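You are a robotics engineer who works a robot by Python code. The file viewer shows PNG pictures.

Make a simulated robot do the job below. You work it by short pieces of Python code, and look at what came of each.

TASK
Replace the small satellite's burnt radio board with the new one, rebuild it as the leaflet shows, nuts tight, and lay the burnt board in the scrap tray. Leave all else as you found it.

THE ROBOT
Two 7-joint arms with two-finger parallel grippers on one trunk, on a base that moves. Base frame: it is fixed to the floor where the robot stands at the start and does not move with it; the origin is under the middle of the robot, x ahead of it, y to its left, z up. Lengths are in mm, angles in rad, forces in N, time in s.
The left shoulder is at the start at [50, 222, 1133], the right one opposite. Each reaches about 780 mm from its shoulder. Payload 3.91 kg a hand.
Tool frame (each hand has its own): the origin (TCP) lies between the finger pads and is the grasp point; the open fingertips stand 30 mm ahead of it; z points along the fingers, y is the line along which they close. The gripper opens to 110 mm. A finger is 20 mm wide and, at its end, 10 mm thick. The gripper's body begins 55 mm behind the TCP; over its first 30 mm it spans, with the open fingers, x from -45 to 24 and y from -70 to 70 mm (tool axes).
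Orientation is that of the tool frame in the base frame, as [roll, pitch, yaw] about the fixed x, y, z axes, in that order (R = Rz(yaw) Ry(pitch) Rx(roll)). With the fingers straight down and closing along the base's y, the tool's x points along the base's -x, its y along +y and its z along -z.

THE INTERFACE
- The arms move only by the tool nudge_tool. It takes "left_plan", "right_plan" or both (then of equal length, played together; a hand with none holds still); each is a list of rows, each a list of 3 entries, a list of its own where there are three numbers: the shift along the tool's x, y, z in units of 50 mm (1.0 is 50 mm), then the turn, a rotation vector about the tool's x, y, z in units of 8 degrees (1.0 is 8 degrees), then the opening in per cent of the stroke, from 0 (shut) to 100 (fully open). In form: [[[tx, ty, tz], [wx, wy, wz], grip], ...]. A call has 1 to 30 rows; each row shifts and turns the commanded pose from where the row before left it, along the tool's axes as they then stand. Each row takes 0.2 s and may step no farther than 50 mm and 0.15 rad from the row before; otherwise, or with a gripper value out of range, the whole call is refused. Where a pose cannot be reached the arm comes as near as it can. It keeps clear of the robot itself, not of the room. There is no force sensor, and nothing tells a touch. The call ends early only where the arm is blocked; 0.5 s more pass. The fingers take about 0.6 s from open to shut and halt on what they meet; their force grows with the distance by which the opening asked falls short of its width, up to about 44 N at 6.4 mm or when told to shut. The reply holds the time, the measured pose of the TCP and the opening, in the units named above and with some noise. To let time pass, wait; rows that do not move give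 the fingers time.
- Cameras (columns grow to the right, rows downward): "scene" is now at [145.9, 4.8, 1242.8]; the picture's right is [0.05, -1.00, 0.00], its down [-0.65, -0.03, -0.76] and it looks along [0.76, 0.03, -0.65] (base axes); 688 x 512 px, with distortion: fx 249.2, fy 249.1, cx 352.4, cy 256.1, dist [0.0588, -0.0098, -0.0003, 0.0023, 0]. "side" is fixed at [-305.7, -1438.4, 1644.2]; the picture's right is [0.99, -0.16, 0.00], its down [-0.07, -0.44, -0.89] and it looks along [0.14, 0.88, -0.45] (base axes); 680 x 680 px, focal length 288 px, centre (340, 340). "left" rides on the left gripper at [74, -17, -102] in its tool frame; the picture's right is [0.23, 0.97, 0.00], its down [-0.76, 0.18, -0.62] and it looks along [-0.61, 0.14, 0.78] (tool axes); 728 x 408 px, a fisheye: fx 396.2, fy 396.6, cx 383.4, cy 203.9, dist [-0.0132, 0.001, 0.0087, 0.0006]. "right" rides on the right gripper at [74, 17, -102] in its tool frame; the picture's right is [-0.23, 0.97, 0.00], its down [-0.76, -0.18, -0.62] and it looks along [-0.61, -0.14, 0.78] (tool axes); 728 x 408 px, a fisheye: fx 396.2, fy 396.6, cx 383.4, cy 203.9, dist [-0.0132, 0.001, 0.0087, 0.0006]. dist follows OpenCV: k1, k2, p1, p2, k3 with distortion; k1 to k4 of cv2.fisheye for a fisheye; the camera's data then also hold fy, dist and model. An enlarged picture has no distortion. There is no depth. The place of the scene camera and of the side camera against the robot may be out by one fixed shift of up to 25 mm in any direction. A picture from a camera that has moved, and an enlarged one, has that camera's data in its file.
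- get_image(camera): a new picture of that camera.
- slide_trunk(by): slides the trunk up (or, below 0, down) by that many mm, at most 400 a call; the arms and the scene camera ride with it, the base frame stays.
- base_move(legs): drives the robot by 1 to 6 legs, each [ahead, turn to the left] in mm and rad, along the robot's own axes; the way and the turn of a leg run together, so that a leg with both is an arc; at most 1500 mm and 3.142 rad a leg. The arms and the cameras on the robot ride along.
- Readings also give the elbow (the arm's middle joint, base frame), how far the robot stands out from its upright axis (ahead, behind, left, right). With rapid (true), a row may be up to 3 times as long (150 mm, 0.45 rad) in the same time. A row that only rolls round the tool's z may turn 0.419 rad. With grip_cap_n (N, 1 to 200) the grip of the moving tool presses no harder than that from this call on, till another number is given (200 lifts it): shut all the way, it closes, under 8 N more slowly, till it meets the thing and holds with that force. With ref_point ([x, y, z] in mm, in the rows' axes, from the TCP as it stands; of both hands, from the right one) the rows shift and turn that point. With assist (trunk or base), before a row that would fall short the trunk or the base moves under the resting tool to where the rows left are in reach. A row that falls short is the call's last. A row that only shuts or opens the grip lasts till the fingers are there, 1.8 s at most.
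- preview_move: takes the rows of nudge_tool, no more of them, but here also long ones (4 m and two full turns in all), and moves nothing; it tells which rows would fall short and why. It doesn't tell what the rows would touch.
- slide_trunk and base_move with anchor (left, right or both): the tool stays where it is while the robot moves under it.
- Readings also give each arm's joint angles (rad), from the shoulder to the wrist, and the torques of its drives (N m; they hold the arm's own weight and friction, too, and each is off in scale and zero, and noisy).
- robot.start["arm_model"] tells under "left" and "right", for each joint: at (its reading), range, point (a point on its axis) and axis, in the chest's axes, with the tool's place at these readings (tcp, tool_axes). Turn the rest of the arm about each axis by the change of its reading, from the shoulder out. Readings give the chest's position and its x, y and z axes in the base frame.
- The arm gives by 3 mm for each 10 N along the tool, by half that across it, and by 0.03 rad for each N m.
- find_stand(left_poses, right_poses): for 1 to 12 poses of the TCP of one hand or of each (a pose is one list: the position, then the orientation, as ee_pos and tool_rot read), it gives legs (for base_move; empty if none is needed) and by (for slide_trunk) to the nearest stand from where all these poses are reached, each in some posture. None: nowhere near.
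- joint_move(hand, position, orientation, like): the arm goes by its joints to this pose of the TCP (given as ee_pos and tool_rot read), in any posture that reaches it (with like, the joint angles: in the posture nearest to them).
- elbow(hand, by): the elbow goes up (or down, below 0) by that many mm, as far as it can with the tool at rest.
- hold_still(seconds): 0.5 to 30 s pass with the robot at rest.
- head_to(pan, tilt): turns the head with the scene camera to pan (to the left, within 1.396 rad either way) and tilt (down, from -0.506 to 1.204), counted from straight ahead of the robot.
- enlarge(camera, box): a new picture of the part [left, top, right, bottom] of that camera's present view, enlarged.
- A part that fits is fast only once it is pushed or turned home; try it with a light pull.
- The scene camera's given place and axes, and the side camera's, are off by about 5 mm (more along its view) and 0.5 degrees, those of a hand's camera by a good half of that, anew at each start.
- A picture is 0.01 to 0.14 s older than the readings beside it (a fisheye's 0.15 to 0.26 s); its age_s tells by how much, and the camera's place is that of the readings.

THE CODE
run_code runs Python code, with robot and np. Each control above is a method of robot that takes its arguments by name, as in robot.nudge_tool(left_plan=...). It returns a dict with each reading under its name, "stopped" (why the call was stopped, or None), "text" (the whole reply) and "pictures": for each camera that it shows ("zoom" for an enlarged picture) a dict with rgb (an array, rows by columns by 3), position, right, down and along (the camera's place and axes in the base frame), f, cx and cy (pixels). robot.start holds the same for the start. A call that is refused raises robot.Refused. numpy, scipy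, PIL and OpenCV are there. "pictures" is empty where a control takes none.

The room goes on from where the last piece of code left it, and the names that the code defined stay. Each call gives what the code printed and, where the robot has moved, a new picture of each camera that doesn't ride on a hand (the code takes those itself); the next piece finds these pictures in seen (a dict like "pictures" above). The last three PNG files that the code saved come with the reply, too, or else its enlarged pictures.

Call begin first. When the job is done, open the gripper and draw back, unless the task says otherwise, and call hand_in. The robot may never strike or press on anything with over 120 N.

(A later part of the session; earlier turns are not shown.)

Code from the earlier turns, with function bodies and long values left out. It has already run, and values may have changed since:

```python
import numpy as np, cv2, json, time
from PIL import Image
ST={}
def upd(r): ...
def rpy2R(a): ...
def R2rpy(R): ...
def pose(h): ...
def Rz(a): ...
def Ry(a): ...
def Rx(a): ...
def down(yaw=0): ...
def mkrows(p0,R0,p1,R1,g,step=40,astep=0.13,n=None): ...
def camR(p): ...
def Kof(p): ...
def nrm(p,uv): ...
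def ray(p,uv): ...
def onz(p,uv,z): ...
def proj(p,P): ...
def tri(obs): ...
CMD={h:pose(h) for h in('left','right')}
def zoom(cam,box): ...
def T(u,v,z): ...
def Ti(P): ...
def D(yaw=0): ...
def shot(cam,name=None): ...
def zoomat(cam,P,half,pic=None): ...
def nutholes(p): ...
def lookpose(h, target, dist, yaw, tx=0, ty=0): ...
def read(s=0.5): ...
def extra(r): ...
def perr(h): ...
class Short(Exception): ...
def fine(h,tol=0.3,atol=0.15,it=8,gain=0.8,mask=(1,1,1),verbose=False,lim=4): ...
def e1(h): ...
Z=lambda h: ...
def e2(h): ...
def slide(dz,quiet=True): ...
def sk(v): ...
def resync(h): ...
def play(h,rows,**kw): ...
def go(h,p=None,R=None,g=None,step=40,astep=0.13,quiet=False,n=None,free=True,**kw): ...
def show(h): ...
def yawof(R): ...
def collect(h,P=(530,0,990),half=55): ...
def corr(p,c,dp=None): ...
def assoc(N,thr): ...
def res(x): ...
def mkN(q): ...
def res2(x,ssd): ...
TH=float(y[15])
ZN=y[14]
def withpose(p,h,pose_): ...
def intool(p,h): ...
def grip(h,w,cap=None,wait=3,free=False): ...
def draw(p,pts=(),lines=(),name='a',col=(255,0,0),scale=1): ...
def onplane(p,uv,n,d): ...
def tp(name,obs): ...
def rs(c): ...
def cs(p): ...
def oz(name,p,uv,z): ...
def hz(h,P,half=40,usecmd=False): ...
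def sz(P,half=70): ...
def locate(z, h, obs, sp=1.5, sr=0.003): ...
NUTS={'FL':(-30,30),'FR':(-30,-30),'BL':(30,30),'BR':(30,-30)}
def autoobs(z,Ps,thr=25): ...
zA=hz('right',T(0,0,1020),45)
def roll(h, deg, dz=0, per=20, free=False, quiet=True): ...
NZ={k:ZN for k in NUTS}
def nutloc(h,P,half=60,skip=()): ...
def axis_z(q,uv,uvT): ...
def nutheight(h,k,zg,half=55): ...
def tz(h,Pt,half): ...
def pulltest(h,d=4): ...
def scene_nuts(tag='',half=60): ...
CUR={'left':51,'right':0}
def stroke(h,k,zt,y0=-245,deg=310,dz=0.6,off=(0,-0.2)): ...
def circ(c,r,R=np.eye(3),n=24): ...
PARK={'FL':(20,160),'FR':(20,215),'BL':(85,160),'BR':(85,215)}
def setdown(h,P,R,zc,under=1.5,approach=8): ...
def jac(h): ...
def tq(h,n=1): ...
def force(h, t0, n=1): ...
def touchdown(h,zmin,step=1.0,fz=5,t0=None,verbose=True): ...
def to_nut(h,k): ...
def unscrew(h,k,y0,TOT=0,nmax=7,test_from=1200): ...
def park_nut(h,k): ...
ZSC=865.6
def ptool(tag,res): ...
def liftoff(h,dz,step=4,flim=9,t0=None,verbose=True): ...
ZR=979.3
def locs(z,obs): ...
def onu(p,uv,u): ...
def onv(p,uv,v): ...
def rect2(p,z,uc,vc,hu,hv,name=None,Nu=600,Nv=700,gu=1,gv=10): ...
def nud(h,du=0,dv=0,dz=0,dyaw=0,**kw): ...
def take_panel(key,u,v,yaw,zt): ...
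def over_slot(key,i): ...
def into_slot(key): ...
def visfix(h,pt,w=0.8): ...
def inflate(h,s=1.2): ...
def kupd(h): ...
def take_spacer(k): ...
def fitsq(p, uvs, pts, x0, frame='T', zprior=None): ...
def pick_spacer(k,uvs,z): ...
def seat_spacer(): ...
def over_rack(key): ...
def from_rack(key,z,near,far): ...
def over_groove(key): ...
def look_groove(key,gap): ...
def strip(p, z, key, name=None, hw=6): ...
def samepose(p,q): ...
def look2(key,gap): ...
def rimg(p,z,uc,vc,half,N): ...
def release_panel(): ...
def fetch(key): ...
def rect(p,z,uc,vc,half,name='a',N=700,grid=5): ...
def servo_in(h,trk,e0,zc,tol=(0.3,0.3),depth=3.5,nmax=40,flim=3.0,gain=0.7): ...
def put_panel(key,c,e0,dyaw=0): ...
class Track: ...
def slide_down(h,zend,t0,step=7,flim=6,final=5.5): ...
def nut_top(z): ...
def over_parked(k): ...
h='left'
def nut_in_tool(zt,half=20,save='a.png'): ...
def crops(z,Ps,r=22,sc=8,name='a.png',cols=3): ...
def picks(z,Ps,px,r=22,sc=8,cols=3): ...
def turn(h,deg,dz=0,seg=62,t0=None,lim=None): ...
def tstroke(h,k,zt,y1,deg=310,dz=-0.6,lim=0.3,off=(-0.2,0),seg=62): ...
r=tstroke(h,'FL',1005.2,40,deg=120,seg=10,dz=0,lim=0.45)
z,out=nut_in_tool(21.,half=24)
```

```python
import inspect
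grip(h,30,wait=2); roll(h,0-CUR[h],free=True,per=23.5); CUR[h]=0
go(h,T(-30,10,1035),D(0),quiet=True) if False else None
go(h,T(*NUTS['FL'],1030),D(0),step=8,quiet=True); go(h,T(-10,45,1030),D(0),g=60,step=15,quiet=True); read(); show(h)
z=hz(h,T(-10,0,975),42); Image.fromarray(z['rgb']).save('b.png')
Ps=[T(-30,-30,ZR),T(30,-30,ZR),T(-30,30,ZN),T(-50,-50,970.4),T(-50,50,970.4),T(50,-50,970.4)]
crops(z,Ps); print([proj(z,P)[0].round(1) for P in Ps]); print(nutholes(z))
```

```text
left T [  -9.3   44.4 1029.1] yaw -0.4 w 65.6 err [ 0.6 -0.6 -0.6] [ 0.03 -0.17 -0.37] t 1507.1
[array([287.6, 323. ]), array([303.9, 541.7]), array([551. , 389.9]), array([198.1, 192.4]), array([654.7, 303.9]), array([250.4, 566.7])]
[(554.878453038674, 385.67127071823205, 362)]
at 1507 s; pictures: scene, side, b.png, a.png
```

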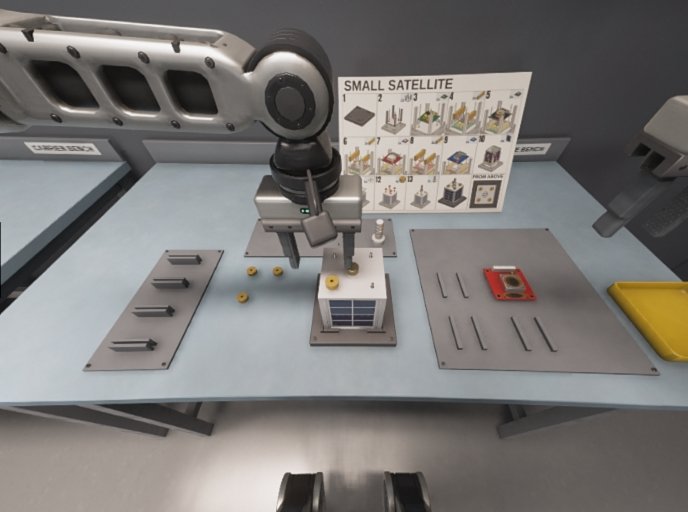

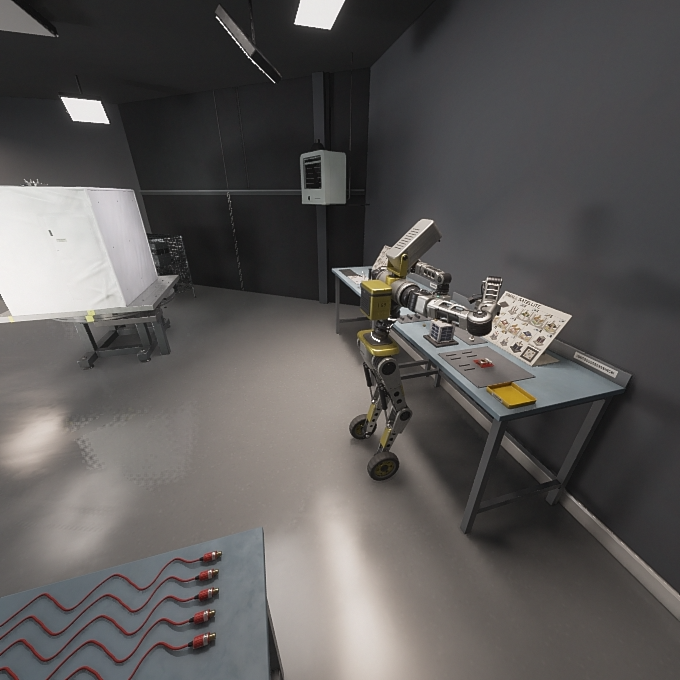

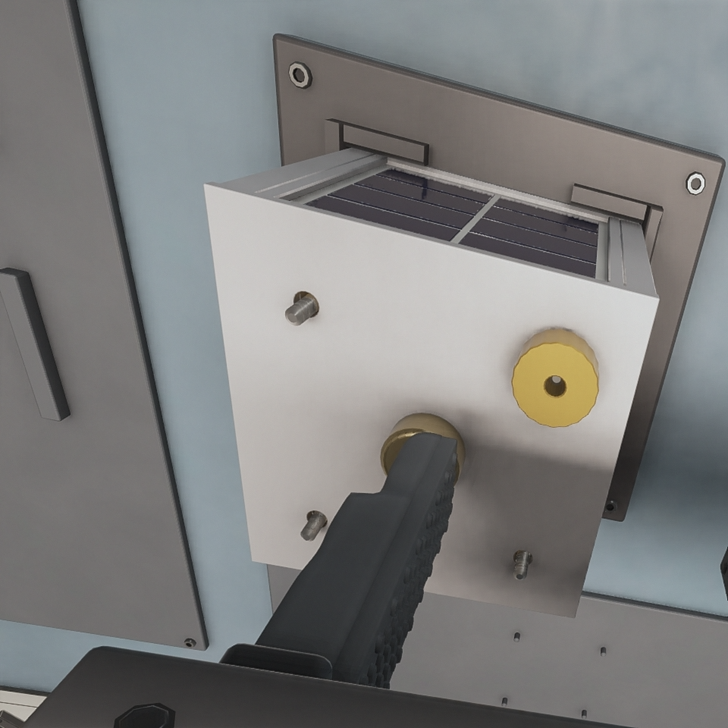

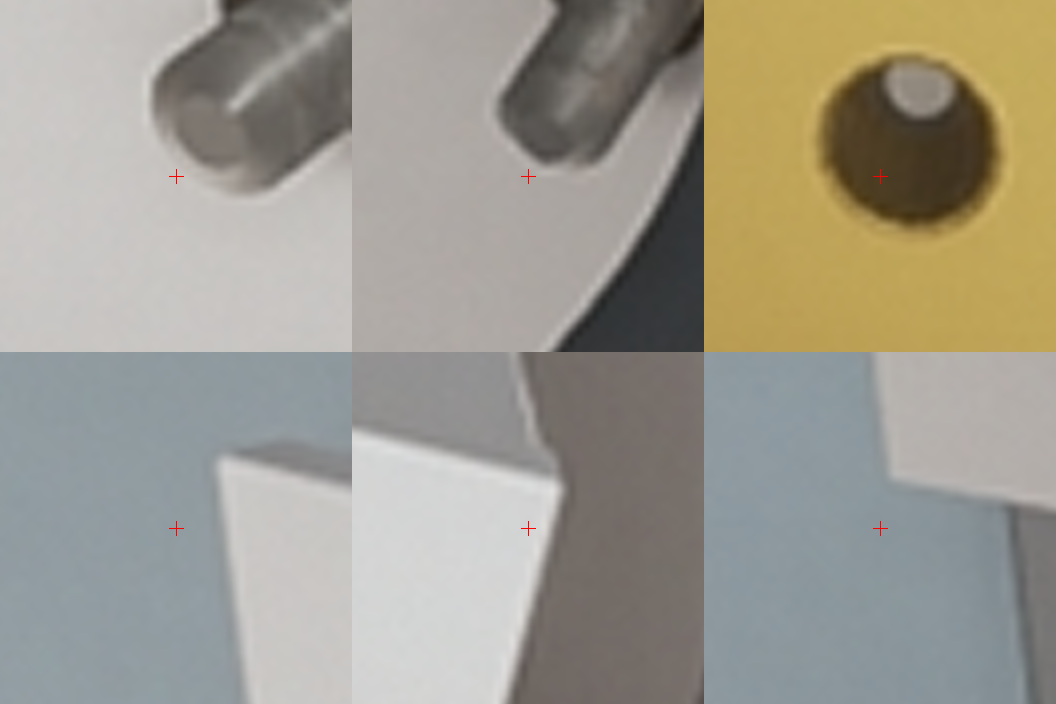

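```python
ob=picks(z,Ps,[(212,133),(555,138),(918,89),(216,455),(563,481),(889,479)])
hole=picks(z,Ps,[None,None,(910,142)])[0][0]
ob[2]=(ob[2][0],T(-30,30,ZR))
ob+=[((521.3,572),T(30,30,ZR))]
q,pt,Rt=ptool('all',locate(z,h,ob))
print('tip',axis_z(q,ob[2][0],NUTS['FL']),'hole',axis_z(q,hole,NUTS['FL']))
tiles=[]
for nm in ['zA','zN','z1','z2']:
    p=globals()[nm]; print(nm,p['rgb'].shape,Ti(p['position']).round(0),p['f'],nutholes(p)); tiles.append(cv2.resize(p['rgb'],(600,600)))
Image.fromarray(np.vstack([np.hstack(tiles[:2]),np.hstack(tiles[2:])])).save('a.png')
```

```text
all vis [  -9.37   44.79 1029.7 ] cmd [  -9.88   44.94 1029.72] rot [ 0.05 -0.23 -0.21] res 2.8
tip (np.float64(981.1249561870861), np.float64(0.09989224685344787)) hole (np.float64(985.2752423639316), np.float64(0.0696418759486382))
zA (728, 728, 3) [ -73.   13. 1190.] 697.2 [(489.30337078651684, 398.65168539325845, 178), (245.4754716981132, 249.87547169811322, 265), (460.755905511811, 192.32677165354332, 254)]
zN (728, 728, 3) [-458.   42. -103.] 1826.7 [(259.69701986754967, 588.0529801324503, 604), (365.79175824175826, 370.27802197802197, 1820)]
z1 (728, 728, 3) [ -47.   -7. 1165.] 2702.2 []
z2 (728, 728, 3) [-107.   15. 1125.] 1563.8 [(367.1878194207836, 481.31090289608176, 2348)]
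at 1507 s; pictures: a.png
```

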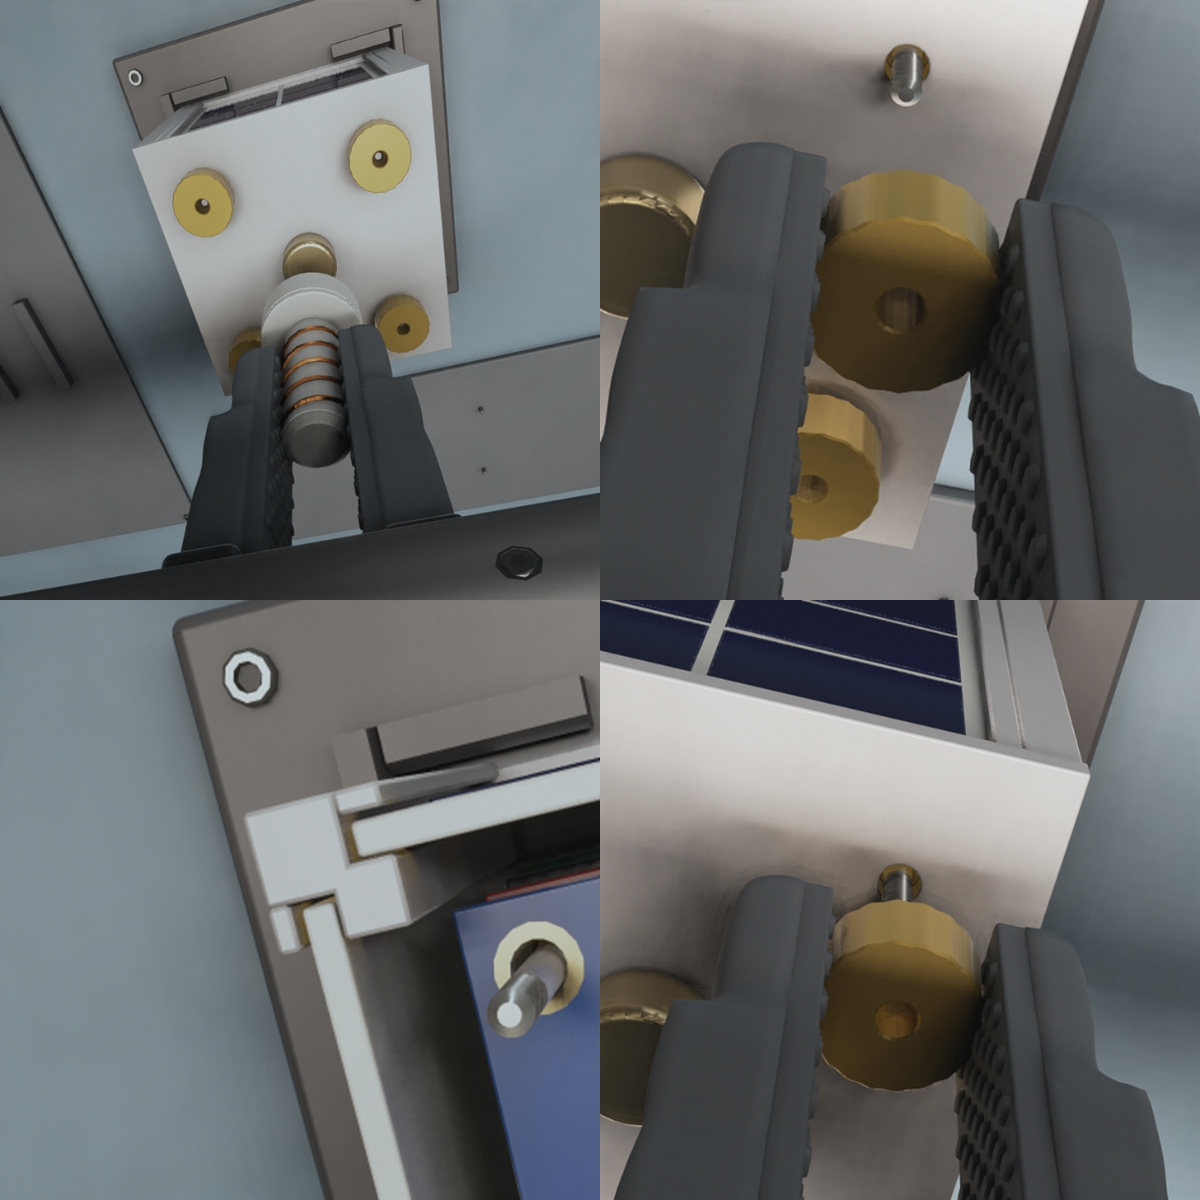

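```python
def cropuv(z,uvs,r=14,sc=14,name='a.png'):
    tiles=[]
    for zz_,c in zip(z,uvs):
        M=np.array([[sc,0,-(c[0]-r)*sc],[0,sc,-(c[1]-r)*sc]],float)
        tiles.append(cv2.warpAffine(zz_['rgb'],M,(2*r*sc,2*r*sc),flags=cv2.INTER_CUBIC))
    Image.fromarray(np.hstack(tiles)).save(name)
zNOW=q
cropuv([zA,zA,zNOW],[(461,192),(245,250),(555,386)])
print(Ti(zNOW['position']),Ti(zA['position']),zNOW['f'])
```

```text
[ -86.901   29.244 1132.266] [ -72.659   13.127 1190.201] 652.8
at 1507 s; pictures: a.png
```

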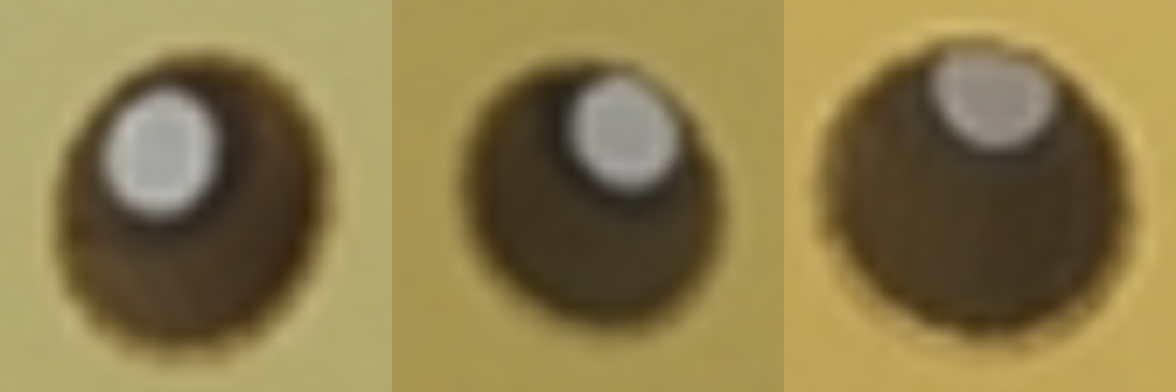

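```python
def depth(z,c,hole,tip,r=14,sc=14):
    o=np.array(c)-r; a=o+np.array(hole)/sc; b=o+np.array(tip)/sc
    P=onz(z,a,ZN); oo,d=ray(z,b); t=((P[:2]-oo[:2])@d[:2])/(d[:2]@d[:2]); Q=oo+t*d
    return round(ZN-Q[2],2), round(np.linalg.norm(Q[:2]-P[:2]),2)
print(depth(zA,(461,192),(194,203),(160,150)),depth(zA,(245,250),(200,197),(232,131)),depth(zNOW,(555,386),(192,189),(210,92)))
```

```text
(np.float64(5.24), np.float64(0.07)) (np.float64(4.99), np.float64(0.01)) (np.float64(4.41), np.float64(0.02))
at 1507 s; pictures: none, as the robot has not moved
```

```python
NZ['FL']=ZN-0.6
def best(out): 
    c=[o[0] for o in out if np.hypot(*o[0][:2])<9]; assert len(c)==1,out; return c[0]
def pick_nut(k):
    P=PARK[k]; p=Ti(CMD[h][0]); go(h,T(p[0],p[1],1045),D(0),g=32/1.1,step=20,quiet=True)
    go(h,T(*P,1045),D(0),step=35,quiet=True); go(h,T(*P,910),D(0),step=25,quiet=True); go(h,T(*P,898),D(0),step=4,quiet=True); read()
    z,out=nut_in_tool(898-863.3,half=22); c=best(out); print('hover',c)
    nud(h,du=-c[0],dv=c[1],free=True); go(h,CMD[h][0]*[1,1,0]+[0,0,884.5],step=4,quiet=True); read()
    a=best(nut_in_tool(21.)[1]); roll(h,-180,free=True); read(); b=best(nut_in_tool(21.)[1]); roll(h,180,free=True); read()
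    bias=(a+b)/2; off=(a-b)/2; dz=bias[0]/0.6; print('a',a,'b',b,'off',off[:2],'too high by %.1f'%dz)
    nud(h,du=-off[0],dv=off[1],dz=-np.clip(dz,-2,2),free=False); read(); print('now',best(nut_in_tool(21.)[1]),pose(h)[0][2])
def take_nut():
    print('w',grip(h,0,cap=200)); go(h,CMD[h][0]+[0,0,25],step=8,quiet=True); read(); show(h)
    z,out=nut_in_tool(21.,save='b.png'); print(out)
pick_nut('BR'); take_nut()
```

```text
hover [ 1.31  0.38 34.7 ]
a [ 1.91 -1.2  21.  ] b [-0.04  0.12 21.  ] off [ 0.975 -0.66 ] too high by 1.6
now [-1.79  0.43 21.  ] 882.9
w 18.5
left T [ 81.5 216.2 908.1] yaw -0.6 w 18.5 err [-1.8  1.1 -0. ] [ 0.18 -0.2  -0.53] t 1523.6
[(array([-1.87,  0.22, 21.  ]), 1531)]
at 1524 s; pictures: scene, side, a.png, b.png
```

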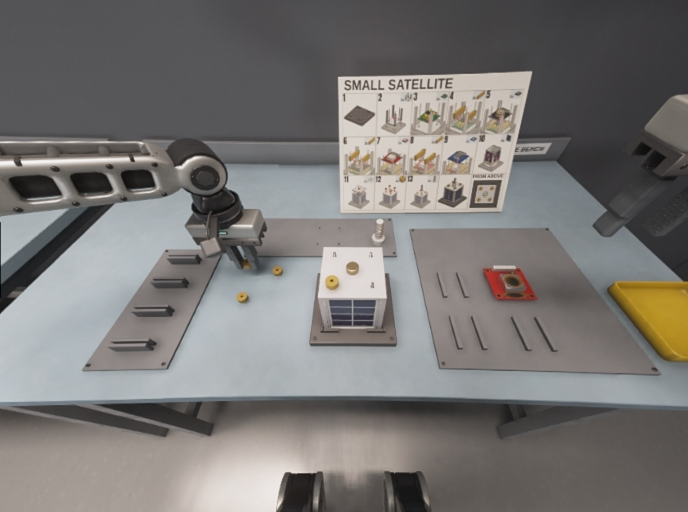

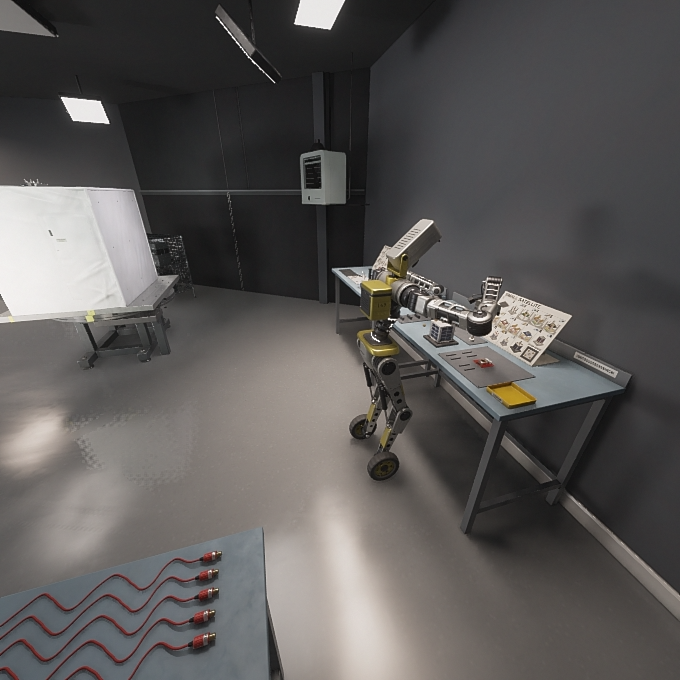

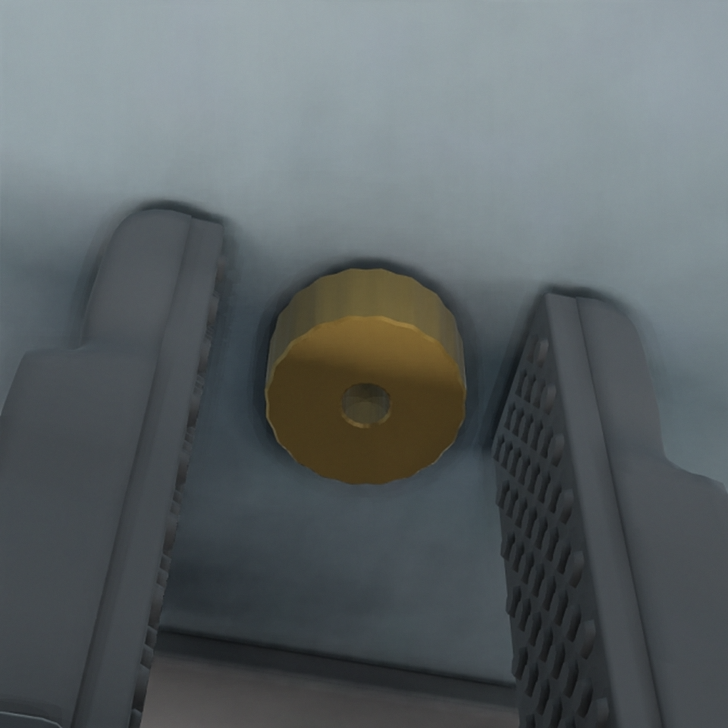

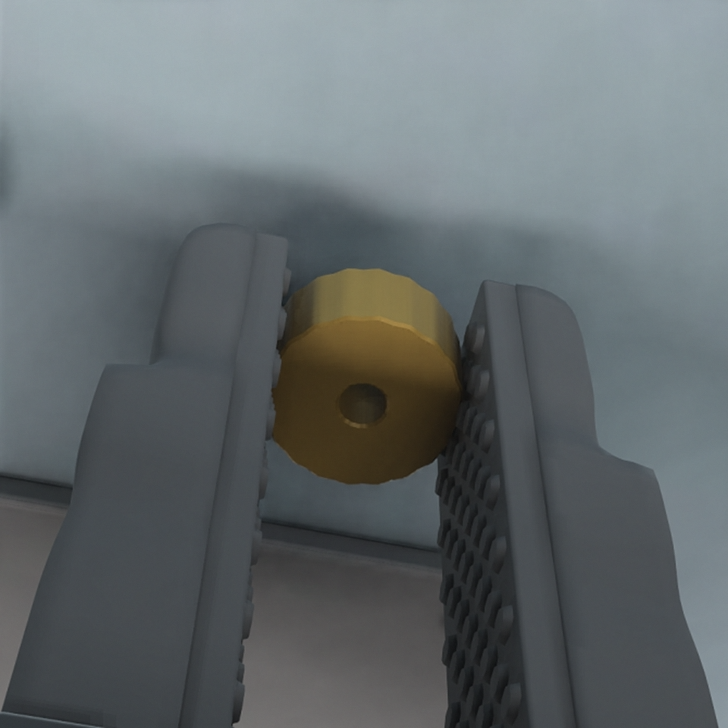

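```python
go(h,CMD[h][0]+[0,0,-22],step=6,quiet=True,free=False); t0=tq(h,2); touchdown(h,879,step=1,fz=3,t0=t0)
grip(h,32,wait=2); print(best(nut_in_tool(21.)[1]),pose(h)[0][2],CMD[h][0][2])
go(h,CMD[h][0]*[1,1,0]+[0,0,884.6]+Rz(TH)@[1.0,0,0],quiet=True,free=False); read(); print(best(nut_in_tool(21.)[1]),pose(h)[0][2])
```

```text
z 885.1 meas 883.9 F [-0.5  0.2  0.7]
   z 884.1 meas 882.7 F [-0.4  0.5  0.9]
   z 883.1 meas 882.7 F [-0.2  0.1  0.2]
   z 882.1 meas 882.4 F [-0.8  0.5  2.5]
   z 881.1 meas 882.4 F [-0.6  0.5  3.4]
[-3.51  0.35 21.  ] 880.2 881.1350425303261
[ 0.36 -0.16 21.  ] 884.4
at 1529 s; pictures: scene, side, a.png
```

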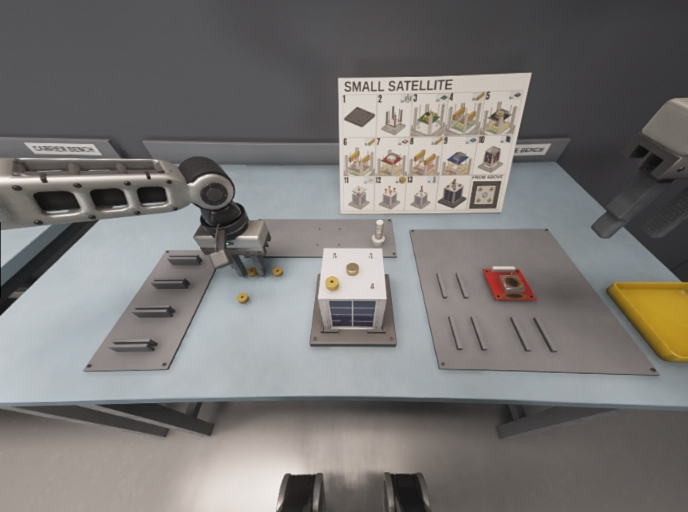

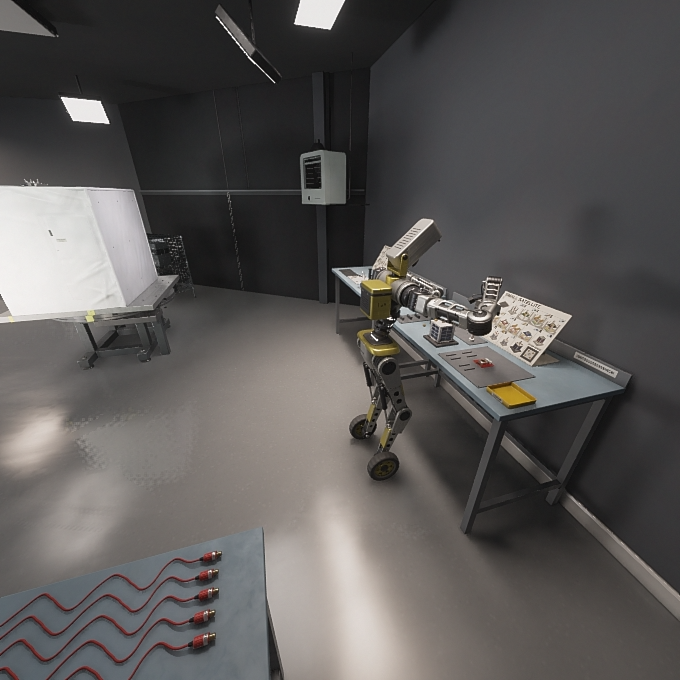

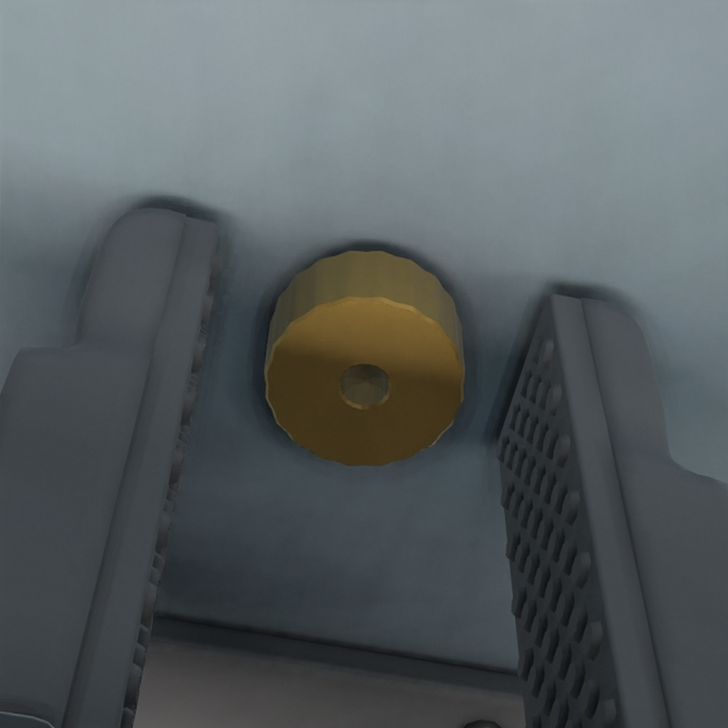

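```python
take_nut()
def over_rod(k):
    p=Ti(CMD[h][0]); go(h,T(p[0],p[1],1045),D(0),step=35,quiet=True); go(h,T(*NUTS[k],1045),D(0),step=30,quiet=True); go(h,T(*NUTS[k],1026),D(0),step=10,quiet=True); read(); show(h); CUR[h]=0
    print(ST['left_joint angles'])
over_rod('BR')
z=hz(h,T(0,0,975),48); Image.fromarray(z['rgb']).save('b.png')
Ps=[T(-30,-30,ZR),T(-30,30,NZ['FL']),T(30,30,ZR),T(-50,-50,970.4),T(-50,50,970.4),T(30,-30,ZR)]
crops(z,Ps); print([proj(z,P)[0].round(1) for P in Ps]); print(nutholes(z))
```

```text
w 18.7
left T [ 85.6 215.8 907.5] yaw -0.6 w 18.7 err [ 1.2  0.6 -1.8] [ 0.18 -0.2  -0.52] t 1532.2
[(array([ 0.22, -0.03, 21.  ]), 1488)]
left T [  29.   -30.5 1024.4] yaw -0.5 w 18.7 err [-0.9 -0.4 -1. ] [ 0.08  0.06 -0.53] t 1536.9
[1.641, 0.159, -1.62, 1.611, 1.637, -1.531, 1.429]
[array([226.1, 223.5]), array([456.8, 285.9]), array([355.4, 474.5]), array([162.2,  97.3]), array([548.6, 208.6]), array([175.8, 438.7])]
[(479.6304347826087, 485.67391304347825, 46), (640.4477611940298, 404.85074626865674, 67), (297.32142857142856, 337.98214285714283, 56), (462.52037617554856, 284.0062695924765, 319)]
at 1537 s; pictures: scene, side, b.png, a.png
```

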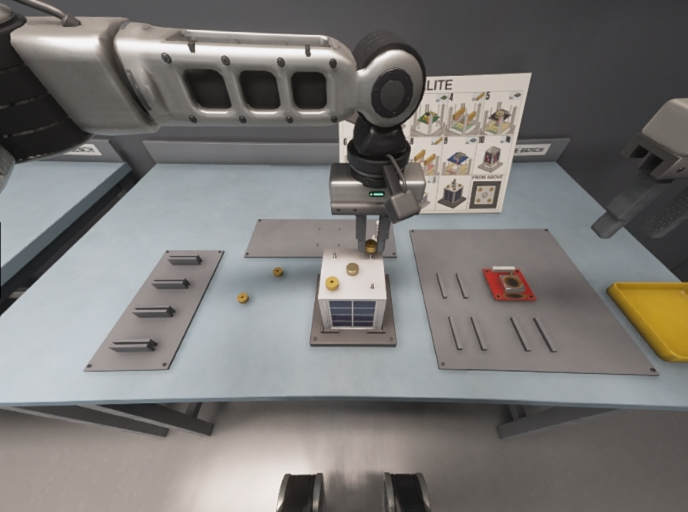

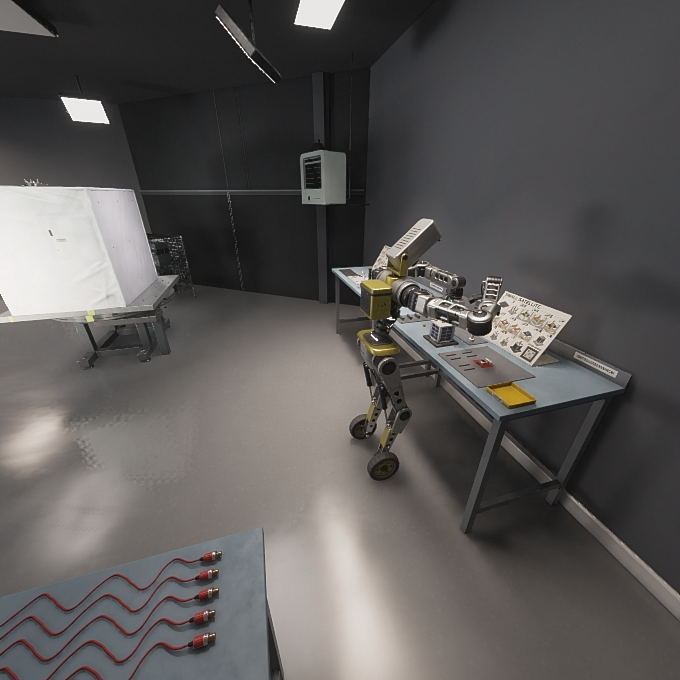

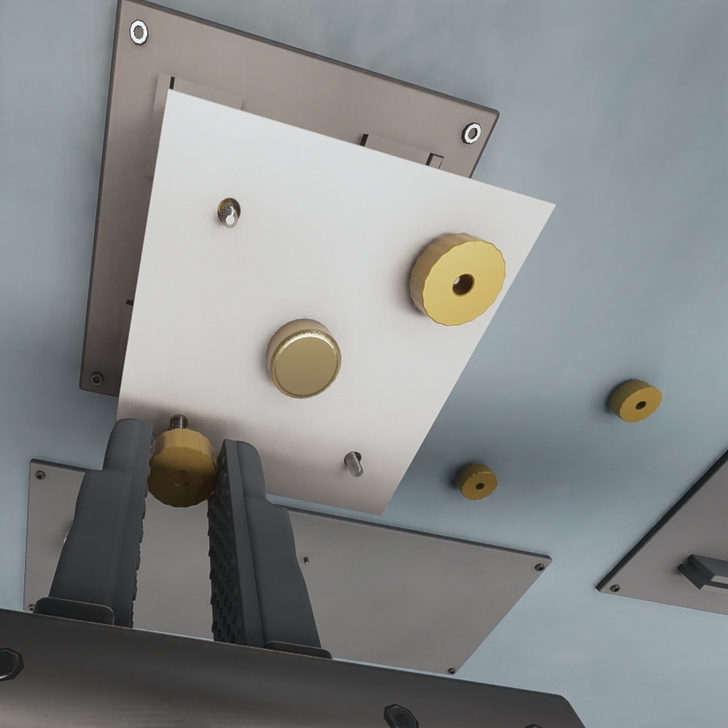

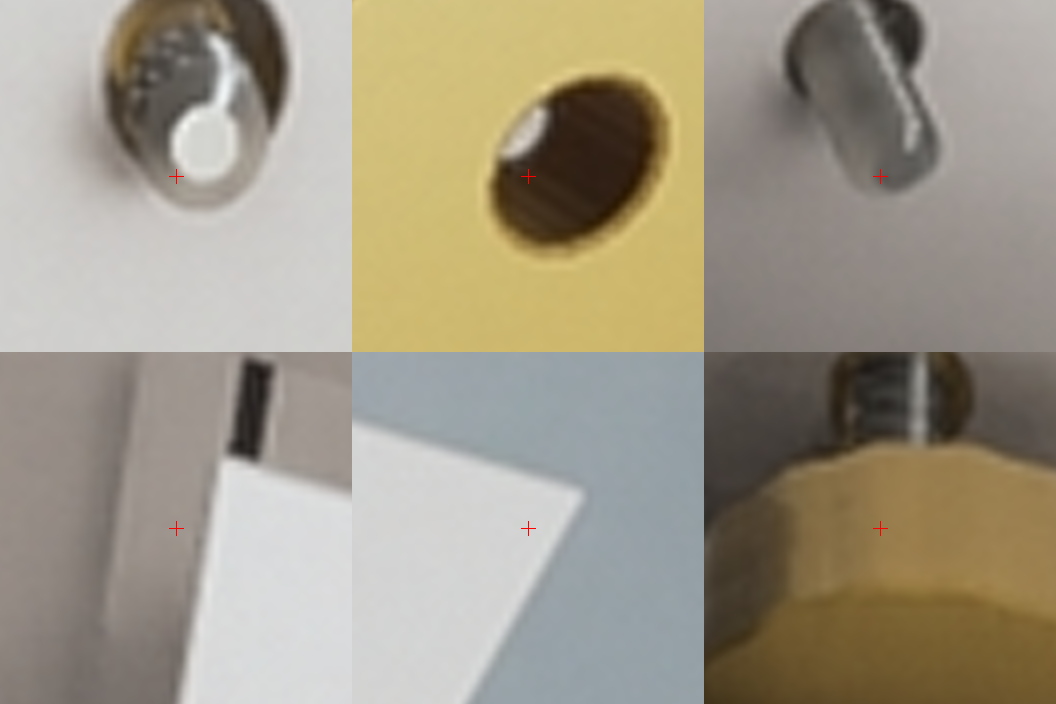

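```python
ob=picks(z,Ps,[(204,143),(579,165),(899,166),(223,453),(588,488),None])
ob+=[((139,31.5),T(-66,-66,ZSC)),((472,132.5),T(-66,66,ZSC)),((96.5,379),T(66,-66,ZSC))]
q,pt,Rt=ptool('tips',locate(z,h,ob[:3])); print('nut bottom',Ti(pt+Rt@[0.2,0,34.5]).round(2))
q,pt,Rt=ptool('tips+screws',locate(z,h,ob[:3]+ob[5:])); print('nut bottom',Ti(pt+Rt@[0.2,0,34.5]).round(2))
q,pt,Rt=ptool('all',locate(z,h,ob)); print('nut bottom',Ti(pt+Rt@[0.2,0,34.5]).round(2))
print([(proj(q,P)[0]-uv).round(1) for uv,P in ob])
```

```text
tips vis [  29.2   -28.83 1024.29] cmd [  29.83  -30.06 1025.38] rot [ 0.16 -0.09 -0.35] res 0.8
nut bottom [ 29.06 -28.73 989.79]
tips+screws vis [  29.26  -28.98 1024.12] cmd [  29.83  -30.06 1025.38] rot [ 0.24  0.12 -0.47] res 1.1
nut bottom [ 28.99 -28.83 989.62]
all vis [  29.7   -28.97 1023.84] cmd [  29.83  -30.06 1025.38] rot [ 0.25  0.24 -0.41] res 2.4
nut bottom [ 29.36 -28.81 989.34]
[array([ 0.6, -0.8]), array([ 0. , -2.2]), array([1.4, 0.5]), array([-2.3,  2.4]), array([-0.5,  1. ]), array([ 0.4, -1. ]), array([0.2, 0.2]), array([-0.1, -0.4])]
at 1537 s; pictures: none, as the robot has not moved
```

```python
nud(h,du=0.9,dv=-1.1,dz=-8,step=2.5); read(); show(h)
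z=hz(h,T(0,0,975),48); Ps=[T(-30,-30,ZR),T(-30,30,NZ['FL']),T(30,30,ZR)]; crops(z,Ps)
z2=hz(h,T(30,-30,980),20); Image.fromarray(z2['rgb']).save('b.png')
```

```text
left T [  29.   -30.3 1016.1] yaw -0.5 w 18.7 err [-1.8  0.9 -1.3] [ 0.08  0.06 -0.53] t 1538.6
at 1539 s; pictures: scene, side, a.png, b.png
```

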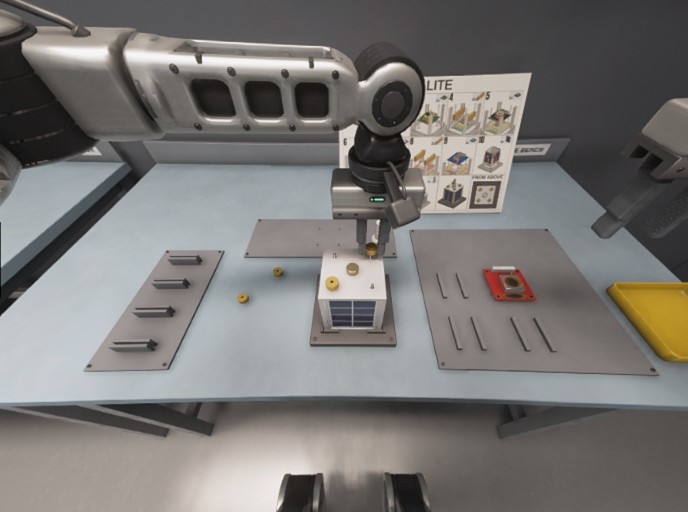

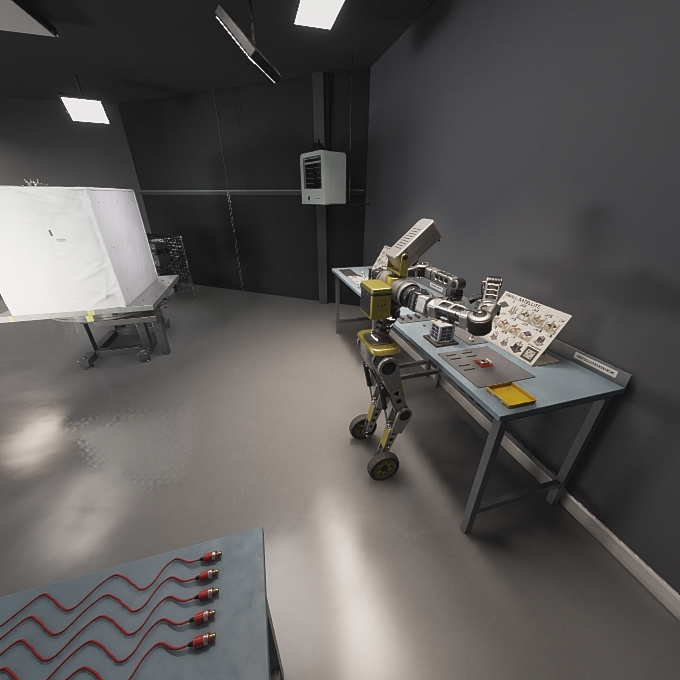

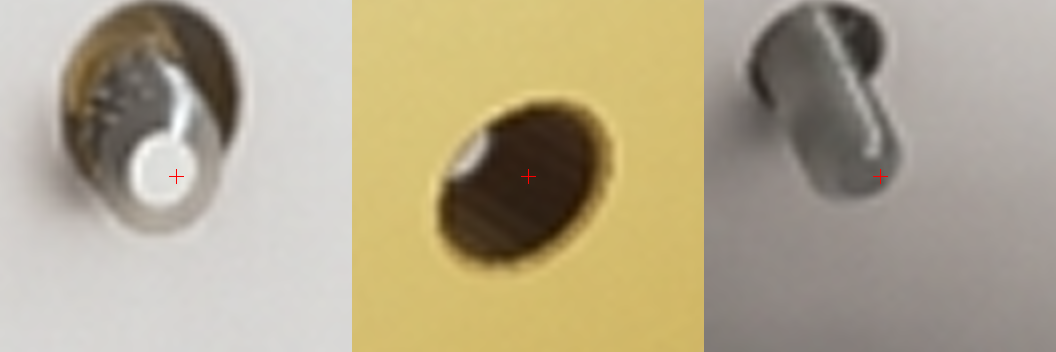

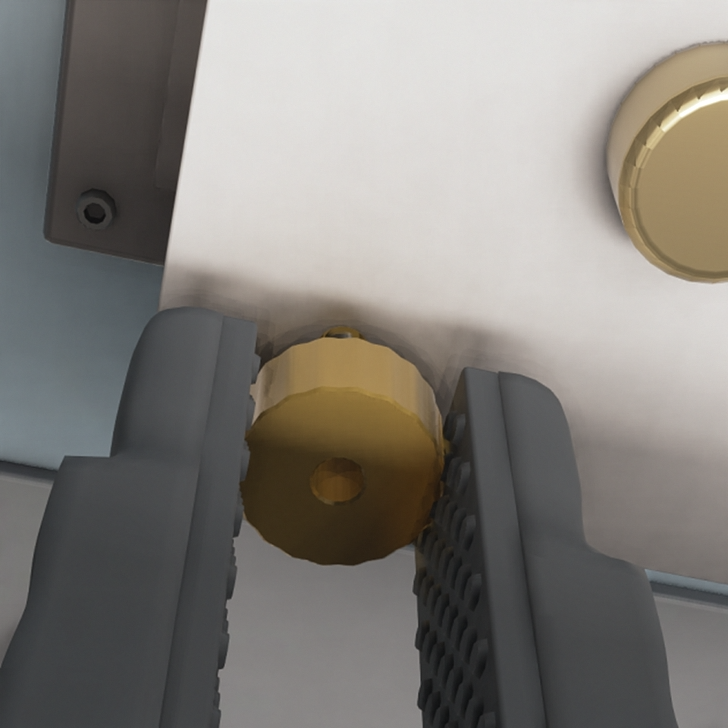

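```python
ob=picks(z,Ps,[(161,169),(525,184),(860,171)])
q,pt,Rt=ptool('tips',locate(z,h,ob)); nb=Ti(pt+Rt@[0.2,0,34.5]); print('nut bottom',nb.round(2))
d=np.array(NUTS['BR'])-nb[:2]
if np.linalg.norm(d)>0.6: nud(h,du=d[0],dv=d[1])
t0=tq(h,3)
print(touchdown(h,1002,step=1.0,fz=4,t0=t0)); show(h)
```

```text
tips vis [  29.64  -30.05 1016.73] cmd [  30.73  -31.16 1017.38] rot [ 0.16 -0.08 -0.38] res 0.8
nut bottom [ 29.49 -29.94 982.23]
   z 1016.4 meas 1017.2 F [-0.5  0.4  0.9]
   z 1015.4 meas 1016.3 F [-0.4  0.5  0.9]
   z 1014.4 meas 1016.2 F [ 0.1 -0.  -0. ]
   z 1013.4 meas 1013.0 F [-0.3  0.5  0.9]
   z 1012.4 meas 1012.9 F [0.1 0.  0. ]
   z 1011.4 meas 1012.6 F [-0.6  0.6  1.4]
   z 1010.4 meas 1010.3 F [-0.3  0.6  0.9]
   z 1009.4 meas 1010.3 F [-0.3  0.6  0.8]
   z 1008.4 meas 1008.2 F [ 0.4 -0.1 -1.3]
   z 1007.4 meas 1008.2 F [-0.2  0.3  1. ]
   z 1006.4 meas 1008.1 F [-0.9  3.1  5.8]
True
left T [  30.5  -31.1 1008.1] yaw -0.5 w 18.7 err [-0.2  0.1  1.7] [ 0.14  0.06 -0.53] t 1544.5
at 1545 s; pictures: scene, side
```

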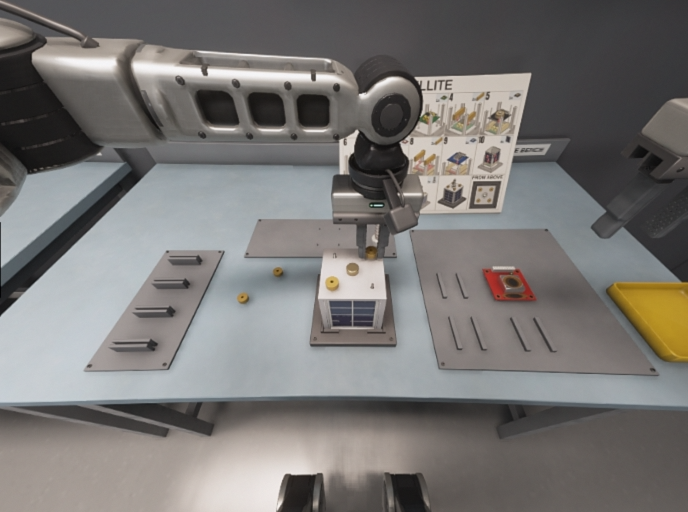

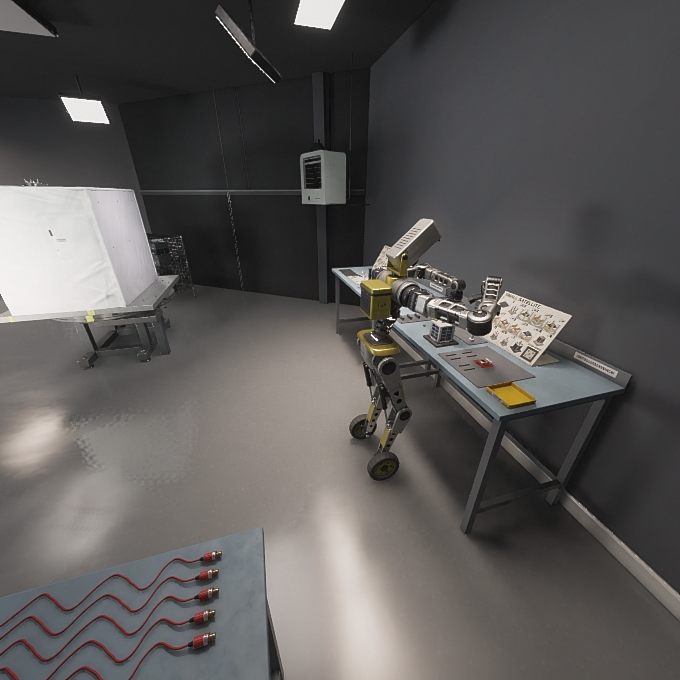

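```python
nud(h,dv=0.4); CUR[h]=0
turn(h,-236,dz=0,t0=t0,seg=80); print(Ti(CMD[h][0]).round(2))
nud(h,dz=1.0)
for zt in (1007.2,1006.6,1006.0):
    r=tstroke(h,'BR',zt,73,seg=104,off=(0,0))
    if r: break
z,out=nut_in_tool(21.,half=24); print(out)
```

```text
yaw -79 z 1008.0 err [-0.3 -0.5  1.6] dyaw -0.4 tq7 -0.23 w 18.7 j7 0.058 [-0.2  2.7  3.5]
  yaw -157 z 1007.8 err [-0.3 -0.4  1.4] dyaw -0.4 tq7 -0.18 w 18.7 j7 -1.314 [-0.4  0.6  3.7]
  yaw -236 z 1007.7 err [-0.2 -0.3  1.3] dyaw -0.7 tq7 -0.22 w 18.7 j7 -2.697 [-0.   0.6  5.8]
[  30.73  -30.76 1006.38]
stroke: w 18.5 F [ 1.6 -1.   0. ] z 1007.6
  yaw -30 z 1007.5 err [ 0.4 -1.3  0.2] dyaw -0.5 tq7 -0.25 w 18.5 j7 0.902 [ 2.7 -3.5 -0.5]
  yaw -134 z 1007.2 err [ 0.1 -1.4  0.1] dyaw -0.6 tq7 -0.25 w 18.5 j7 -0.906 [ 0.9 -2.6 -0.3]
  yaw -237 z 1006.7 err [-0.2 -0.6 -0.2] dyaw -0.5 tq7 -0.25 w 18.5 j7 -2.707 [-2.1  0.9  0.6]
stroke: w 18.5 F [ 1.5 -0.5 -1.2] z 1006.0
  yaw -30 z 1006.1 err [-0.3 -0.1 -0.3] dyaw -0.5 tq7 -0.24 w 18.5 j7 0.899 [ 0.8 -1.8 -2.5]
  yaw -134 z 1005.6 err [-0.8 -0.3 -0.6] dyaw -0.4 tq7 -0.24 w 18.5 j7 -0.902 [ 0.6 -3.2 -2. ]
  yaw -237 z 1006.1 err [-1.2 -0.   0.1] dyaw -0.7 tq7 -0.24 w 18.5 j7 -2.71 [-0.4 -2.7 -2.3]
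stroke: w 18.3 F [ 0.5 -0.6  0.2] z 1005.4
  yaw -30 z 1006.5 err [-1.3 -2.   0.7] dyaw -0.4 tq7 -0.11 w 18.3 j7 0.902 [ 2.2 -0.9 -1.6]
  yaw -134 z 1006.4 err [-1.6 -1.6  0.8] dyaw -0.8 tq7 -0.25 w 18.3 j7 -0.911 [-0.  -3.  -1.9]
  yaw -237 z 1006.2 err [-1.  -1.5  0.8] dyaw -0.8 tq7 -0.13 w 17.9 j7 -2.714 [-0.  -2.6 -6. ]
[(array([-47.77,  63.93,  21.  ]), 48), (array([-31.08,   7.96,  21.  ]), 369), (array([ 0.21, -0.24, 21.  ]), 1086)]
at 1580 s; pictures: scene, side, a.png
```

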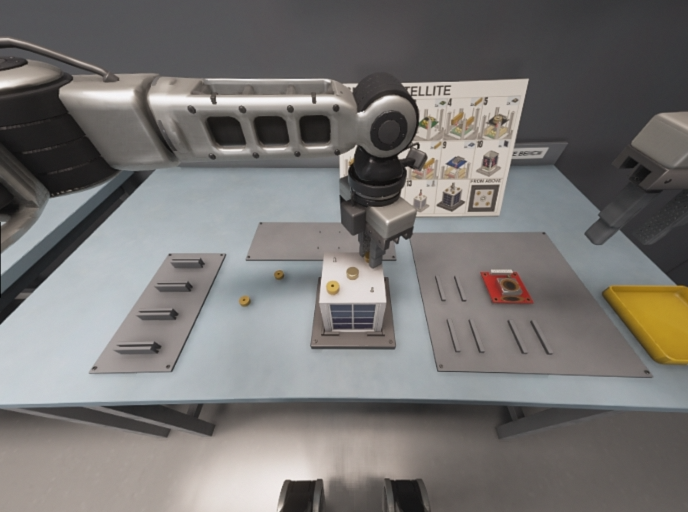

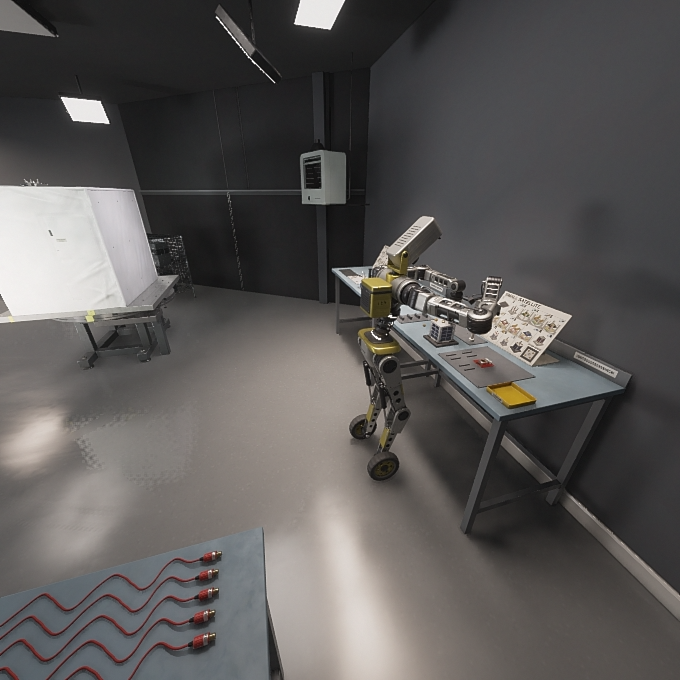

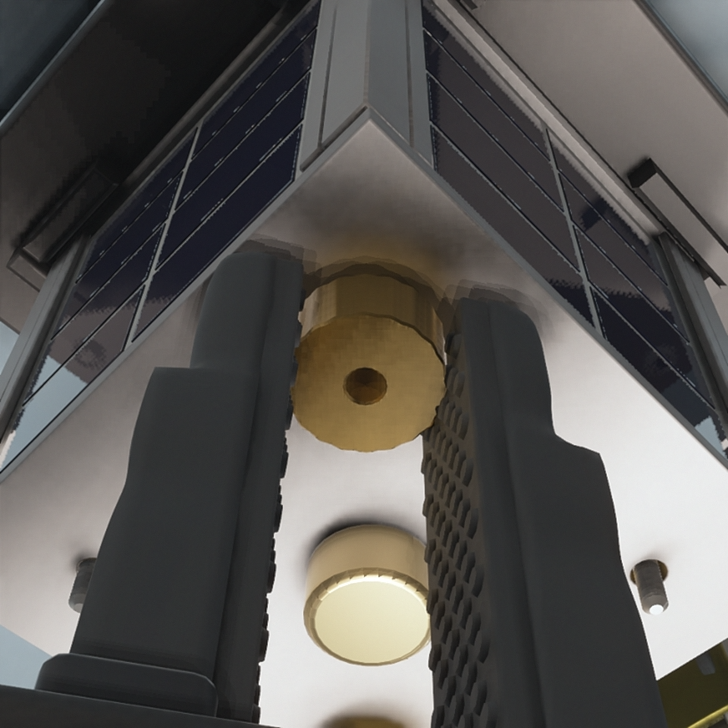

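```python
def tighten(h,k,zt,y1,deg=310,target=-0.49,seg=15.5,off=(0,0),dz=-0.4):
    grip(h,30,wait=2)
    roll(h,y1-CUR[h],free=True,per=23.5); CUR[h]=y1
    go(h,T(NUTS[k][0]+off[0],NUTS[k][1]+off[1],zt),D(y1),quiet=True); t0=tq(h,2)
    w=grip(h,0,wait=2); print('stroke: w',w,'F',force(h,t0).round(1),'z',pose(h)[0][2])
    n=int(np.ceil(deg/seg)); ts=[]; ws=[]; done=False
    for i in range(n):
        roll(h,-deg/n,per=21); CUR[h]-=deg/n; ts.append(ST[h+'_joint torques'][6]); ws.append(ST[h+'_gripper_width'])
        if len(ts)>=3 and np.mean(ts[-3:])<=target+0.015 or ts[-1]<target-0.15: done=True; break
    print('  turned %.0f'%(len(ts)*deg/n),'tq',ts,'w',sorted(set(ws)),'F',force(h,t0).round(1)); return done
r=tighten(h,'BR',1005.2,73); print(r)
if not r: r=tighten(h,'BR',1004.9,73,deg=186); print(r)
z,out=nut_in_tool(21.,half=24); print(out)
```

```text
stroke: w 18.0 F [ 0.5 -0.1 -0.5] z 1006.1
  turned 310 tq [-0.21, -0.25, -0.23, -0.24, -0.14, -0.24, -0.26, -0.22, -0.26, -0.25, -0.25, -0.15, -0.24, -0.27, -0.23, -0.2, -0.27, -0.29, -0.32, -0.16] w [17.4, 18.0] F [-0.1 -1.3 -6.5]
False
stroke: w 17.7 F [ 1.  -1.  -0.4] z 1003.8
  turned 155 tq [-0.31, -0.38, -0.4, -0.37, -0.41, -0.4, -0.45, -0.5, -0.45, -0.52] w [17.7] F [-1.6  0.  -3.9]
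True
[(array([ 0.04, -0.11, 21.  ]), 722)]
at 1612 s; pictures: scene, side, a.png
```

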